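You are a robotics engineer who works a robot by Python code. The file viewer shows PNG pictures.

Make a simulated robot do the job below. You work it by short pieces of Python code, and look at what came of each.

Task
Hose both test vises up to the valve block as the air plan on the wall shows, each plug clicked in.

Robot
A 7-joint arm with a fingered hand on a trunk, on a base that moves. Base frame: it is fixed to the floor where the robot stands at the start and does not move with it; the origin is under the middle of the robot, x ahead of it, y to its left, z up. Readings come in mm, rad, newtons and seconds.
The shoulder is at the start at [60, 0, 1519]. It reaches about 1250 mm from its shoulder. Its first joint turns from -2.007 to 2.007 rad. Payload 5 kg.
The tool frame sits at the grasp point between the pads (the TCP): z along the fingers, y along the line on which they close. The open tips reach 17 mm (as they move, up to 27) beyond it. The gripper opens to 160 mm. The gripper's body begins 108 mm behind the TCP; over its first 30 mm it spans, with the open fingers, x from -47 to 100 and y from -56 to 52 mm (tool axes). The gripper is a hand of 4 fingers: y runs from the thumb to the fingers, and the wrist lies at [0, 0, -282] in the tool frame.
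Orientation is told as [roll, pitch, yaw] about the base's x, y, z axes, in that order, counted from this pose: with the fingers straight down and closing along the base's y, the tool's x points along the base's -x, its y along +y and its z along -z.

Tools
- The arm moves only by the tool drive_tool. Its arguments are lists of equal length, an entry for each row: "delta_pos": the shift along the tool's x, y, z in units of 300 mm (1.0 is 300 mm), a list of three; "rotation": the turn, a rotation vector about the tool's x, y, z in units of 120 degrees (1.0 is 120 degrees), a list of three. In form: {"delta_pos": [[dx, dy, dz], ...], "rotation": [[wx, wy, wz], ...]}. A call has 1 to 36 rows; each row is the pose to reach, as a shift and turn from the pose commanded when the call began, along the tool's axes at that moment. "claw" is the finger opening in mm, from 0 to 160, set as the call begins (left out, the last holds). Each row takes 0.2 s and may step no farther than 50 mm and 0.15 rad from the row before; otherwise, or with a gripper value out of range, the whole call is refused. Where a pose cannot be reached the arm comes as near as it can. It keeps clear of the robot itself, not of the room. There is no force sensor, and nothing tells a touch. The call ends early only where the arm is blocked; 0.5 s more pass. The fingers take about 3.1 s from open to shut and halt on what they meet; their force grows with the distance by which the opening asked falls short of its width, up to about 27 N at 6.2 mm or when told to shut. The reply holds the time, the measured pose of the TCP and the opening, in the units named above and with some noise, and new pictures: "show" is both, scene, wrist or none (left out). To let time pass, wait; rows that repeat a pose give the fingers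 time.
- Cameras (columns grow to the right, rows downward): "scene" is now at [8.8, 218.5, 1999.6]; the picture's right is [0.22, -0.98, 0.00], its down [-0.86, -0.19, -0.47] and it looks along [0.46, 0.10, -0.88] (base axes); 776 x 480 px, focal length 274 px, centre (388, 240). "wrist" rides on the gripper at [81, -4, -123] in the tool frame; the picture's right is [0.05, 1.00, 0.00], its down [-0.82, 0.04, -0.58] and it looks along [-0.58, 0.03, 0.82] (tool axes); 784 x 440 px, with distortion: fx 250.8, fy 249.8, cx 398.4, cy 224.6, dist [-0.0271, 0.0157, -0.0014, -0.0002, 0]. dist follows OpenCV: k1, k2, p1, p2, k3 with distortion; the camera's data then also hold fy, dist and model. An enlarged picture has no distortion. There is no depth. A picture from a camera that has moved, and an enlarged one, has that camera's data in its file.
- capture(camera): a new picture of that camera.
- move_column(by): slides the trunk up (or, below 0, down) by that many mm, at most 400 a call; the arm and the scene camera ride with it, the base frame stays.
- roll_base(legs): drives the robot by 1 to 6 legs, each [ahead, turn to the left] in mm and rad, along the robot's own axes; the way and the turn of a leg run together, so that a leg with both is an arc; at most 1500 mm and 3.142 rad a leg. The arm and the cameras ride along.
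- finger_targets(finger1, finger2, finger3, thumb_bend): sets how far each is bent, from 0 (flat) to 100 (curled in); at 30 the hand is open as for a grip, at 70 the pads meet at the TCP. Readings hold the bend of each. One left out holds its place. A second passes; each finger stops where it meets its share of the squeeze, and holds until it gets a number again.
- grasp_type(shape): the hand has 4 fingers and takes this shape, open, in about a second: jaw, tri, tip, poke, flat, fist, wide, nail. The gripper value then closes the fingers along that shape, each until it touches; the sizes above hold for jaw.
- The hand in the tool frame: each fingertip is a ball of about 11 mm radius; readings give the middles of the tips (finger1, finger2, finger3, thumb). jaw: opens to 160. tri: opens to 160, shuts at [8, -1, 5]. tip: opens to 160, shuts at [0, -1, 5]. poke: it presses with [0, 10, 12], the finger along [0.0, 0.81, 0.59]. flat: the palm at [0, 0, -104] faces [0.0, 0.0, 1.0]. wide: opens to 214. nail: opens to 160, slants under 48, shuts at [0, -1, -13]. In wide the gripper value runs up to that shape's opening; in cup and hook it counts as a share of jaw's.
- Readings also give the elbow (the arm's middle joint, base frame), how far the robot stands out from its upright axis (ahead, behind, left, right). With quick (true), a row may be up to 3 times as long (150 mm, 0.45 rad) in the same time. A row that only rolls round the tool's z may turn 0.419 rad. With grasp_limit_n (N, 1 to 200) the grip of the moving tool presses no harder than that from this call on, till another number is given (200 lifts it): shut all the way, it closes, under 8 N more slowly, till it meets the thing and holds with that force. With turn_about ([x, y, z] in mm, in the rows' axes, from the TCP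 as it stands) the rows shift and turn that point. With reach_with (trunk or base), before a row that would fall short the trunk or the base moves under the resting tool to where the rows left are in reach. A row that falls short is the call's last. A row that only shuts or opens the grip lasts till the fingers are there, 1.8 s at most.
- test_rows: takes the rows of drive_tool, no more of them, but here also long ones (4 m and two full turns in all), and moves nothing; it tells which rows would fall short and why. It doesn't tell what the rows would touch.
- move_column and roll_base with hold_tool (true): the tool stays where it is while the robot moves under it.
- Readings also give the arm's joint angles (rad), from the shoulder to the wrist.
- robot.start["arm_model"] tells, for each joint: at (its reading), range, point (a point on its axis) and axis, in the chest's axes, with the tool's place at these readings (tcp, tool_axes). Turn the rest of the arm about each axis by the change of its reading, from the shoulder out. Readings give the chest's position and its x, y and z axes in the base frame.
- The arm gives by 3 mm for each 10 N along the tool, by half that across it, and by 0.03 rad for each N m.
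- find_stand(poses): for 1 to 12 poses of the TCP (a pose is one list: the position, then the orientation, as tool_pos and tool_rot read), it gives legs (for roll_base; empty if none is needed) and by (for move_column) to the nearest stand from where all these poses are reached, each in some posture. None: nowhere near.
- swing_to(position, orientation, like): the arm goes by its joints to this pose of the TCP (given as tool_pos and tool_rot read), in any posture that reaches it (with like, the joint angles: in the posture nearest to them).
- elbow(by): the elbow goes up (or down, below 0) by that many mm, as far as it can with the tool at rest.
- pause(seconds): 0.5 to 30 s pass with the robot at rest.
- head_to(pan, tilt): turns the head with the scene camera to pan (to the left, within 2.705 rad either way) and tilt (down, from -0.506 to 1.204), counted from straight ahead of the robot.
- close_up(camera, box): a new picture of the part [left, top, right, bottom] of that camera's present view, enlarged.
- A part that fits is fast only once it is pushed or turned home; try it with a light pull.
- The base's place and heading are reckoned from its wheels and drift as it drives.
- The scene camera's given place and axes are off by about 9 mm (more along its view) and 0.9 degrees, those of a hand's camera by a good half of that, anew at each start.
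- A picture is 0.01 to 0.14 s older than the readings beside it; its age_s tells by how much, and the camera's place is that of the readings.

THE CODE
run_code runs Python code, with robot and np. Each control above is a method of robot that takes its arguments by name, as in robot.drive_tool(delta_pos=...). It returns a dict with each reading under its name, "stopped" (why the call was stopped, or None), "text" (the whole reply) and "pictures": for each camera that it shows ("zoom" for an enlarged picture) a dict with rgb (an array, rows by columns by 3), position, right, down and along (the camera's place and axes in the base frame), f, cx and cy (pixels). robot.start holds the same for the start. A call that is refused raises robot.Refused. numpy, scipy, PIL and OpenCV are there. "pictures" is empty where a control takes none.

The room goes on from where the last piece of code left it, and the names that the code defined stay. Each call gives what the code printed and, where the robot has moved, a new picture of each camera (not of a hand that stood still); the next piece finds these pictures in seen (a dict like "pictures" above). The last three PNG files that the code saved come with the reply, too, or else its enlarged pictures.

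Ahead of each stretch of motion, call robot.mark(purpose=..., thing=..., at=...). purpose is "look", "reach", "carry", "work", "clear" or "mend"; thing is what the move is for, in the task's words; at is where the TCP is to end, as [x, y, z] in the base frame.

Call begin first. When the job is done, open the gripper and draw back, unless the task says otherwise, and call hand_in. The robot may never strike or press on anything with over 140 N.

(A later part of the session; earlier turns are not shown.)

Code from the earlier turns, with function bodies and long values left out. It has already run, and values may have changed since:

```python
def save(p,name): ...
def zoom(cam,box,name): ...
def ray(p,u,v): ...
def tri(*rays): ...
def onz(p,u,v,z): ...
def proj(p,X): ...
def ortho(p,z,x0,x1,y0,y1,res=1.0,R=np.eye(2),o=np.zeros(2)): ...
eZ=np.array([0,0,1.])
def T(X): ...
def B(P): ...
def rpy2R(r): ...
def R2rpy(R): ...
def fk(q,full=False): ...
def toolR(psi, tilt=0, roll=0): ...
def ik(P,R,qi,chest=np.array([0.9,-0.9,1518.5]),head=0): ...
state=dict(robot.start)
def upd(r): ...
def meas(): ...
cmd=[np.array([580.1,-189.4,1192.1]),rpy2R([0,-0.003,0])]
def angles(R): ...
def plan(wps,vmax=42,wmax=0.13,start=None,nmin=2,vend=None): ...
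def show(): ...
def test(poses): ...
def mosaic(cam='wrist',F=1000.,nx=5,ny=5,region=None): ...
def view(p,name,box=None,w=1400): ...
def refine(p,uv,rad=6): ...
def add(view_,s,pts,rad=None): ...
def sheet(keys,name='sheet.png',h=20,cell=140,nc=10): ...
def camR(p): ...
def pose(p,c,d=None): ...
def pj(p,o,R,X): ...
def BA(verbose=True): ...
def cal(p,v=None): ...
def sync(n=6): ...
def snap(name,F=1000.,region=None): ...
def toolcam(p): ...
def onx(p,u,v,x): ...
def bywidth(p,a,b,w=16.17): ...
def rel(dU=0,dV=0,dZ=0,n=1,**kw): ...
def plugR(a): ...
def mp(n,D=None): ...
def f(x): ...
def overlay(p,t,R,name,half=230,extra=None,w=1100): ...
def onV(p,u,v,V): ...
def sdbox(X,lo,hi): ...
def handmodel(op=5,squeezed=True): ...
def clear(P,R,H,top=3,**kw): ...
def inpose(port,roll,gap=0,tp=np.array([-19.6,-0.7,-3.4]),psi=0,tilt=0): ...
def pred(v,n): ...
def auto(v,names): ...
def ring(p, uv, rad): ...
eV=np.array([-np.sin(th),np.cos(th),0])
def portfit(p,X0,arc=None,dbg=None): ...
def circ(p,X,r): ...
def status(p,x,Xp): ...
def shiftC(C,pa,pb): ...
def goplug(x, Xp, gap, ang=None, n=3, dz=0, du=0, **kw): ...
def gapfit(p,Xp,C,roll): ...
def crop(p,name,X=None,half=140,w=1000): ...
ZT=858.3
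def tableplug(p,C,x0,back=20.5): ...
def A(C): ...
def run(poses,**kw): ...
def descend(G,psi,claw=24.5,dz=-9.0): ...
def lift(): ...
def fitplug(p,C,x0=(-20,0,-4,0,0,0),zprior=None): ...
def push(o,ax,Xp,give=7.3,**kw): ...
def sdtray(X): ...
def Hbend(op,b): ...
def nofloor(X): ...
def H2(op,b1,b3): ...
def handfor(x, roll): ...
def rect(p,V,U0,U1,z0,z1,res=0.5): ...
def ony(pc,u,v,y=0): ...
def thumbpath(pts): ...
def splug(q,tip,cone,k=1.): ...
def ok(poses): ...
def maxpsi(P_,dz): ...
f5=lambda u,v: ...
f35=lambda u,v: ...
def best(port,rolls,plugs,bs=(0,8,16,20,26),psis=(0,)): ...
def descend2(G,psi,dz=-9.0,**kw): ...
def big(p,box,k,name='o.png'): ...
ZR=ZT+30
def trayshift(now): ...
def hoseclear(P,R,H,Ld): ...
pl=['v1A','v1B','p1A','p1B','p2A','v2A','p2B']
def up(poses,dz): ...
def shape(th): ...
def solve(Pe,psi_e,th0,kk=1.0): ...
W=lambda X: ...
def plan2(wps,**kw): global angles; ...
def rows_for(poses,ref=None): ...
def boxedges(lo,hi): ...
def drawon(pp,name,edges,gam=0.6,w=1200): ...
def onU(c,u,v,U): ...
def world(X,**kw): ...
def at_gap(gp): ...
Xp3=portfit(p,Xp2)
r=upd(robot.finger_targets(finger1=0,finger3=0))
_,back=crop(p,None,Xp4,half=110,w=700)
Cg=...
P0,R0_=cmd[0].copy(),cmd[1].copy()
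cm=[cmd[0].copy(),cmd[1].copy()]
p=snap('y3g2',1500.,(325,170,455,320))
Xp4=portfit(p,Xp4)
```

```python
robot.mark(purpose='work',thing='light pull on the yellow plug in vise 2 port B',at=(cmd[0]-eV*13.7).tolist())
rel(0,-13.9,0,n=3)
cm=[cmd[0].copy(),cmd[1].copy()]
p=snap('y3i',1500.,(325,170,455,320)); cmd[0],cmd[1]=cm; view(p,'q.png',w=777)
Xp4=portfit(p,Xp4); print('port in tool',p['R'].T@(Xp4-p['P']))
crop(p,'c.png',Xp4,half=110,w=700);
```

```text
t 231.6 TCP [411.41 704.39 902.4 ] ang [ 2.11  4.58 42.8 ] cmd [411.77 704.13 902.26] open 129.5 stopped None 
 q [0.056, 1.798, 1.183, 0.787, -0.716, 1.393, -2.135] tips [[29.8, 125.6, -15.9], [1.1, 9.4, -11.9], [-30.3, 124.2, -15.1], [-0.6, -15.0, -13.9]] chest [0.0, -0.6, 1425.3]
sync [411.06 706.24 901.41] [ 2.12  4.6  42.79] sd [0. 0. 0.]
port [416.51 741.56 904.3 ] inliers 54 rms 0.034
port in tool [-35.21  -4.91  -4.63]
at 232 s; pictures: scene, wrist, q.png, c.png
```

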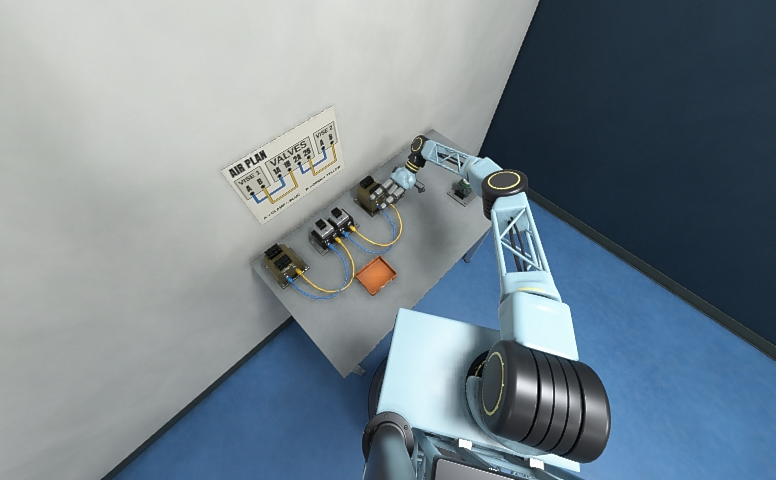

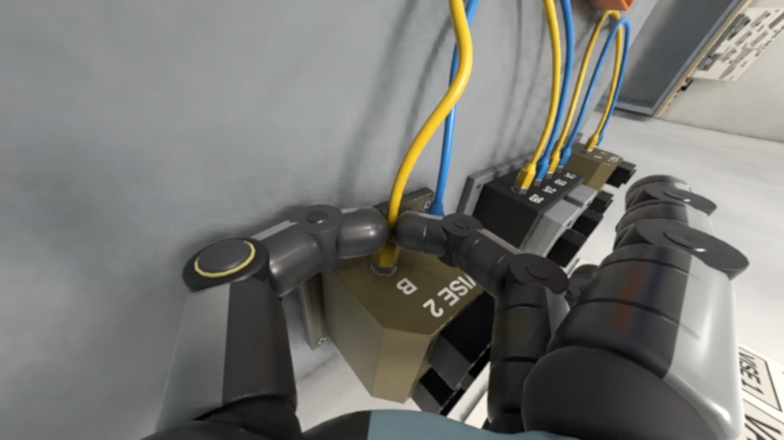

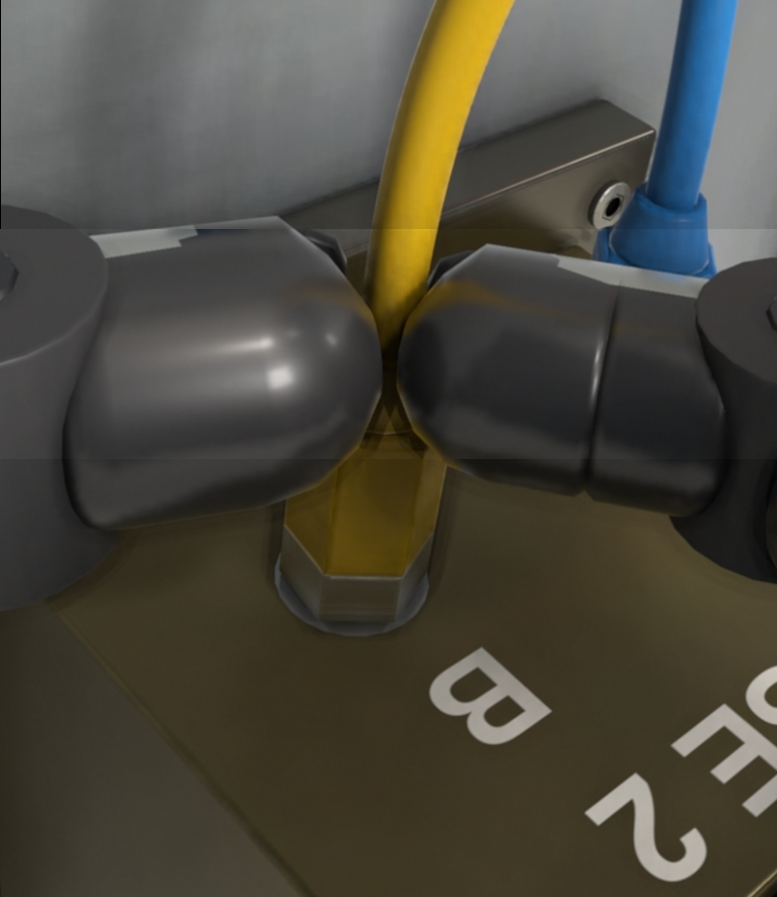

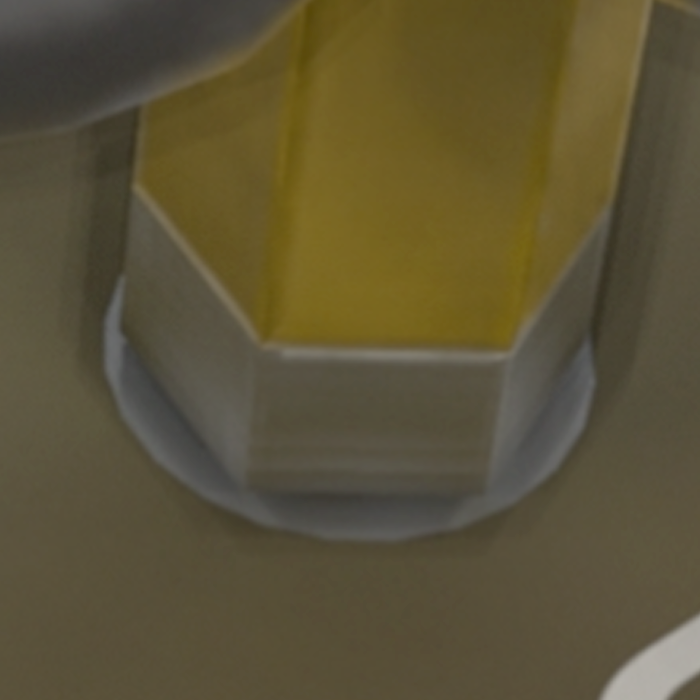

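```python
t0=T(cmd[0]); zt=T(cmd[1][:,2])
robot.mark(purpose='clear',thing='yellow plug in vise 2 port B',at=B([480,560,1060]).tolist())
rel(claw=24)
p=snap('y3j',1500.,(325,170,455,320)); view(p,'q.png',w=777)
Xp4=portfit(p,Xp4); print('port in tool',p['R'].T@(Xp4-p['P']))
crop(p,'c.png',Xp4,half=110,w=700);
```

```text
t 232.6 TCP [412.75 703.93 903.1 ] ang [ 2.    4.53 42.8 ] cmd [411.77 704.13 902.26] open 24.3 stopped None 
 q [0.059, 1.798, 1.183, 0.791, -0.716, 1.391, -2.135] tips [[30.4, 125.0, -14.7], [-0.6, 22.0, -12.2], [-30.4, 122.7, -12.7], [-0.4, -25.4, -14.0]] chest [-0.3, -0.8, 1425.3]
sync [411.56 705.11 900.92] [ 1.97  4.69 42.77] sd [0. 0. 0.]
port [415.76 742.73 902.94] inliers 54 rms 0.036
port in tool [-37.49  -4.75  -2.96]
at 233 s; pictures: scene, wrist, q.png, c.png
```

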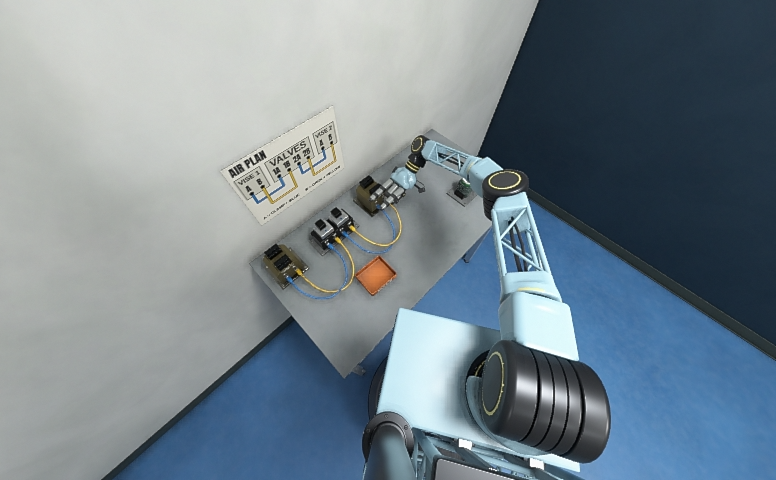

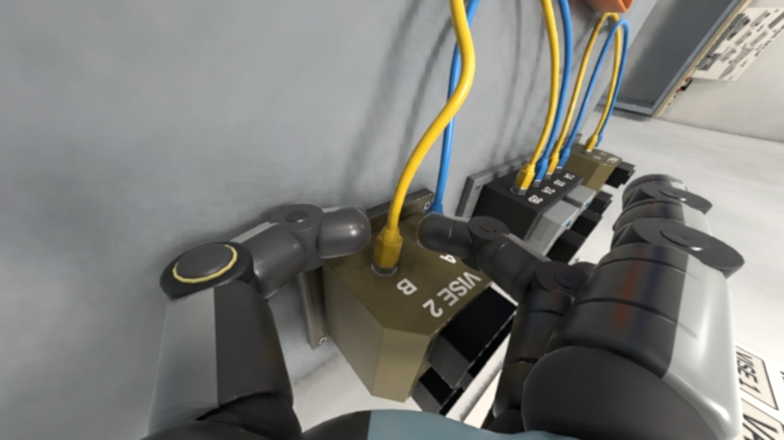

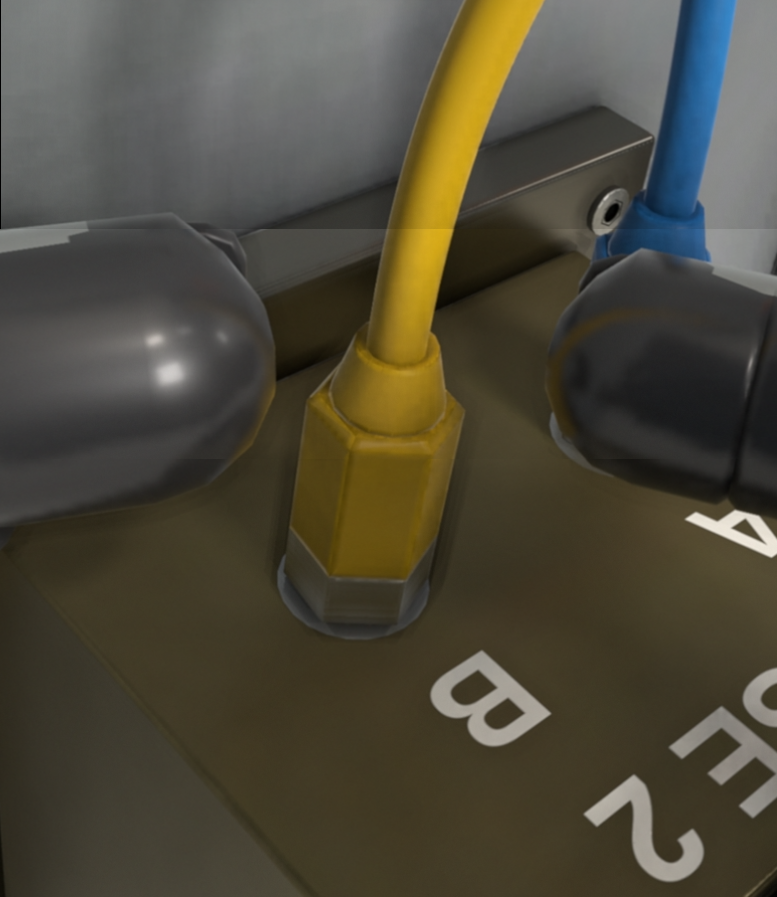

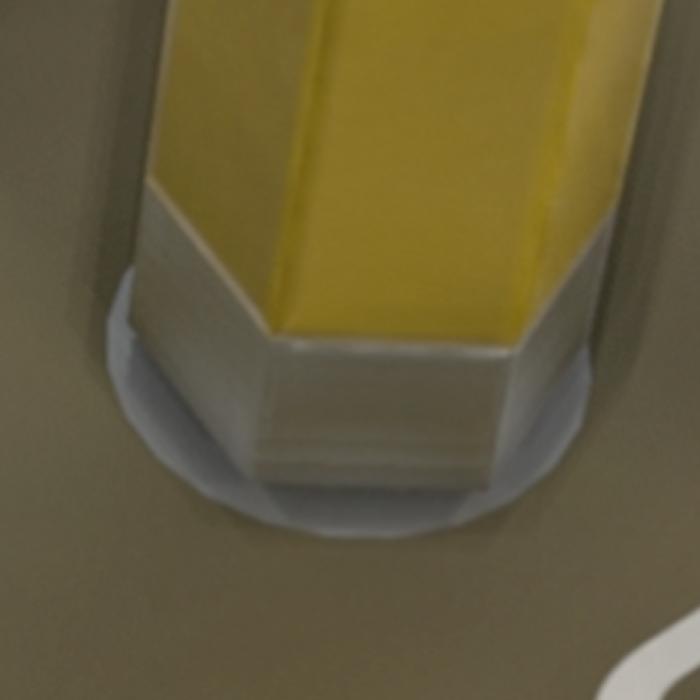

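```python
_,back=crop(p,None,Xp4,half=110,w=700)
Cg={'nL':back((148,177)),'nTL':back((274,336)),'nTR':back((518,347)),'nR':back((617,200)),'fL':back((128,322)),'fTL':back((252,483)),'fTR':back((490,490)),'fR':back((588,343)),'rL':np.array((309,401.)),'rTL':np.array((353,443.)),'rTR':np.array((432,446.)),'rR':np.array((465,410.))}
gapfit(p,Xp4,Cg,36)
t0=T(cmd[0]); a0=tuple(angles(cmd[1])); zt=T(cmd[1][:,2])
ps=plan([(t0-zt*28+[0,-4,0],a0),([470,640,985],(2,2,28)),([500,540,1060],(5,0,5))],vmax=42,wmax=0.13)
YL=np.array([[415,705,904],[410,670,905],[390,630,905],[380,590,900],[350,550,890],[300,540,885]],float); YLd=np.vstack([np.linspace(YL[i],YL[i+1],10) for i in range(len(YL)-1)])
for P,Rr in ps: print(T(P).round(0),angles(Rr).round(0),clear(P,Rr,H2(24,2,2),top=2,plugs=pl),hoseclear(P,Rr,H2(24,2,2),YLd))
print(ok(ps))
```

```text
gap,roll,yaw,pitch [ 0.68 36.23 -2.54 -0.26] rms 1.75
[422. 703. 911.] [ 2.  5. 43.] [(22.2, 'thumb', 'v2plate'), (23.3, 'thumb', 'v2body')] (17.2, 'f2')
[439. 694. 933.] [ 2.  5. 42.] [(37.5, 'thumb', 'v2body'), (37.6, 'f2', 'v2body')] (40.7, 'f2')
[455. 673. 957.] [ 2.  3. 37.] [(62.6, 'f2', 'v2body'), (64.0, 'f2', 'v2jaw')] (67.6, 'f2')
[466. 649. 977.] [ 2.  2. 30.] [(91.2, 'f2', 'v2jaw'), (91.4, 'f2', 'v2body')] (91.0, 'f2')
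[ 477.  623. 1000.] [ 2.  2. 24.] [(119.2, 'f3', 'v2jaw'), (122.8, 'f2', 'v2jaw')] (118.5, 'f2')
[ 487.  596. 1022.] [ 3.  1. 18.] [(120.6, 'thumb', 'reg'), (146.4, 'f3', 'v2jaw')] (145.5, 'f2')
[ 495.  568. 1042.] [ 4.  0. 11.] [(126.6, 'thumb', 'reg'), (174.3, 'f3', 'v2jaw')] (167.4, 'f3')
[ 498.  549. 1054.] [5. 0. 7.] [(136.5, 'thumb', 'reg'), (193.1, 'f3', 'plugv2A')] (172.9, 'f3')
[ 500.  540. 1060.] [ 5. -0.  5.] [(142.0, 'thumb', 'reg'), (199.4, 'f3', 'plugv2A')] (175.6, 'f3')
9 every row is in reach
True
at 233 s; pictures: scene, wrist
```

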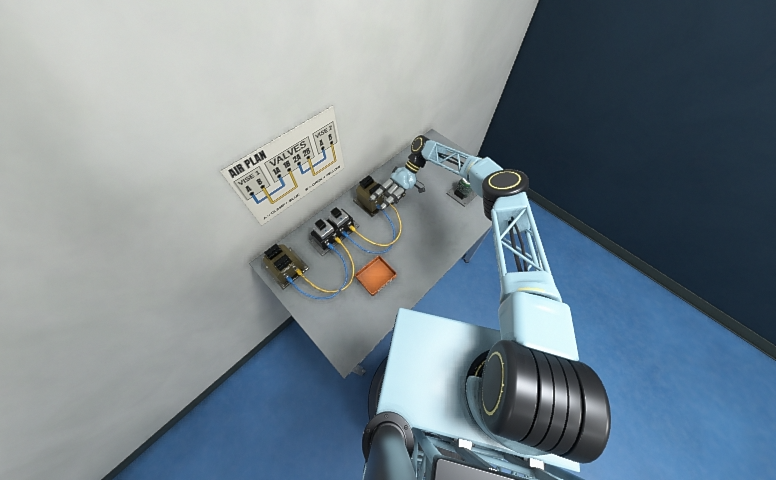

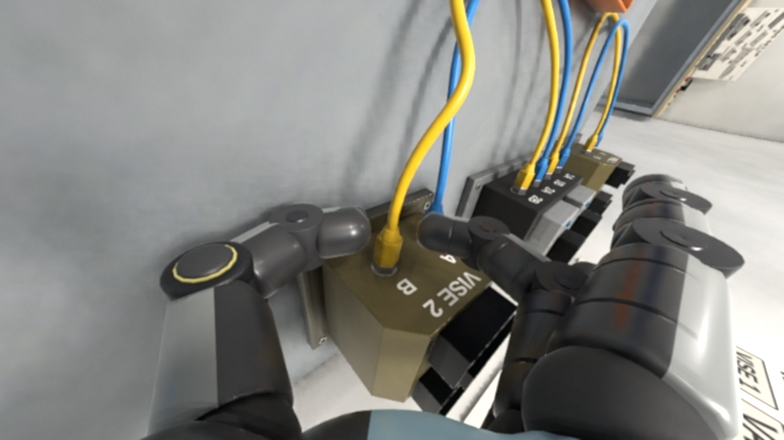

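```python
print(clear(cmd[0],cmd[1],H2(44,2,2),top=3,plugs=pl))
robot.mark(purpose='clear',thing='hoses and vise 2',at=B([500,540,1060]).tolist())
run(ps,claw=90)
q=cal(zoom('scene',[245,160,425,315],'o.png'))
qa=zoom('scene',[315,210,375,255],'q.png')
qb=zoom('scene',[358,185,412,225],'c.png')
```

```text
[(7.8, 'thumb', 'v2plate'), (9.3, 'thumb', 'table'), (20.0, 'f3', 'v2jaw')]
t 234.8 TCP [ 501.01  539.5  1062.2 ] ang [5.15 0.23 4.98] cmd [ 500.  540. 1060.] open 89.2 stopped None 
 q [0.398, 1.208, 0.998, 1.695, -1.112, 0.993, -1.648] tips [[30.4, 125.0, -14.7], [1.1, 54.7, 6.5], [-29.6, 124.3, -13.8], [0.0, -57.4, 4.3]] chest [-0.8, 0.5, 1426.9]
at 235 s; pictures: scene, wrist, o.png, q.png, c.png
```

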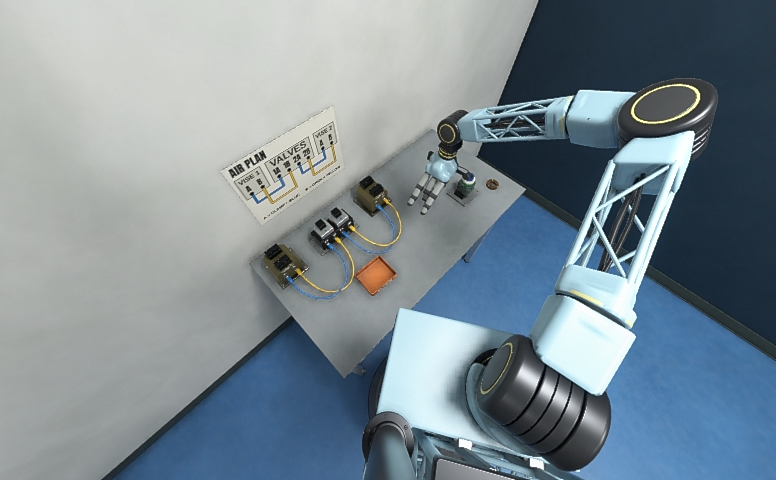

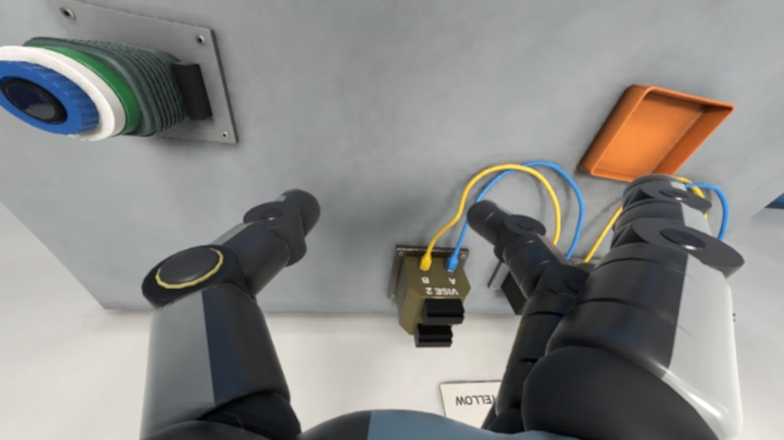

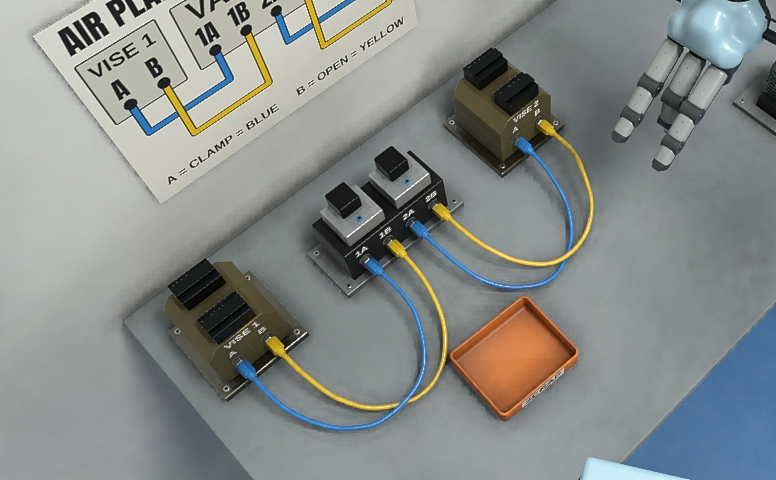

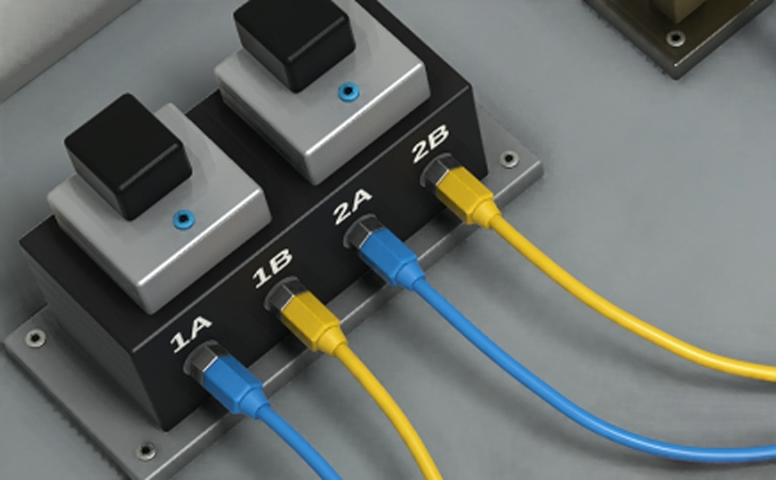

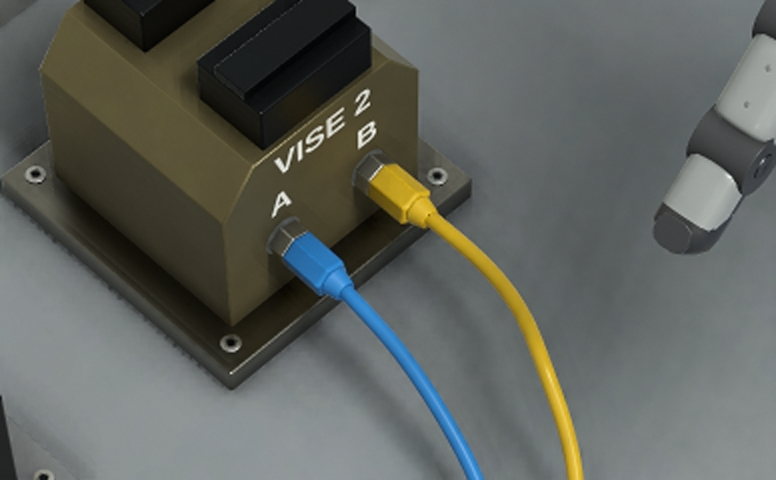

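```python
now=np.array([T(onz(q,u,v,ZR))[:2] for u,v in [(449,356),(525,295),(579,349),(504,415)]]); print(now.round(1)); trayshift(now)
qa=zoom('scene',[262,250,322,295],'q.png')
qb=zoom('scene',[215,100,365,230],'c.png')
qc=cal(zoom('scene',[440,155,520,210],'o.png'))
print('ring, expected at',proj(qc,B([869,447,ZT+10])))
```

```text
[[ 83.8 563.8]
 [211.9 557.3]
 [207.8 454. ]
 [ 80.3 458.6]]
tray shift [-23.6 -12.1] 26.5 turn -2.6
ring, expected at [[499.68 262.5 ]]
at 235 s; pictures: q.png, c.png, o.png
```

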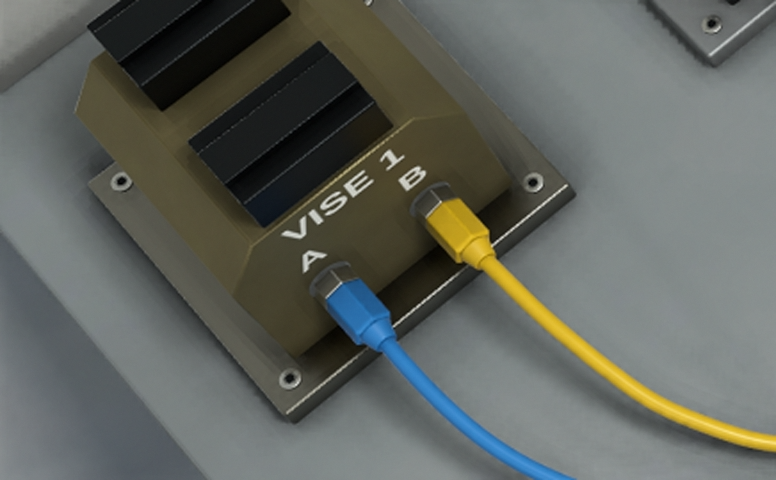

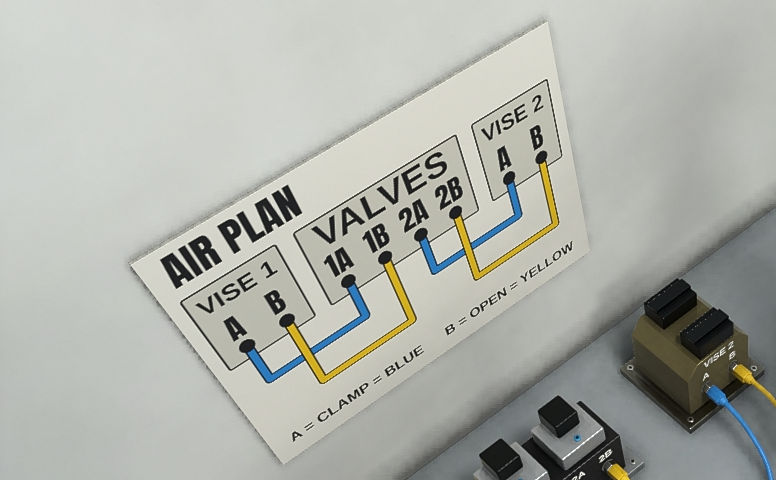

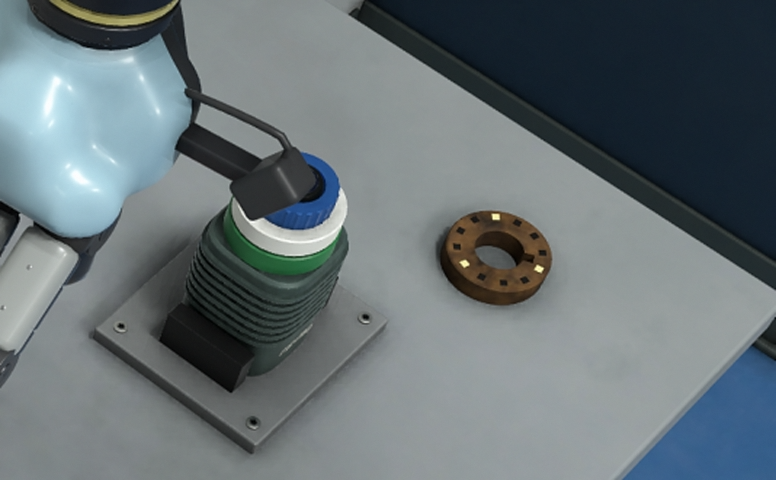

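Request:
hand_in()

```text
Handed in.
```

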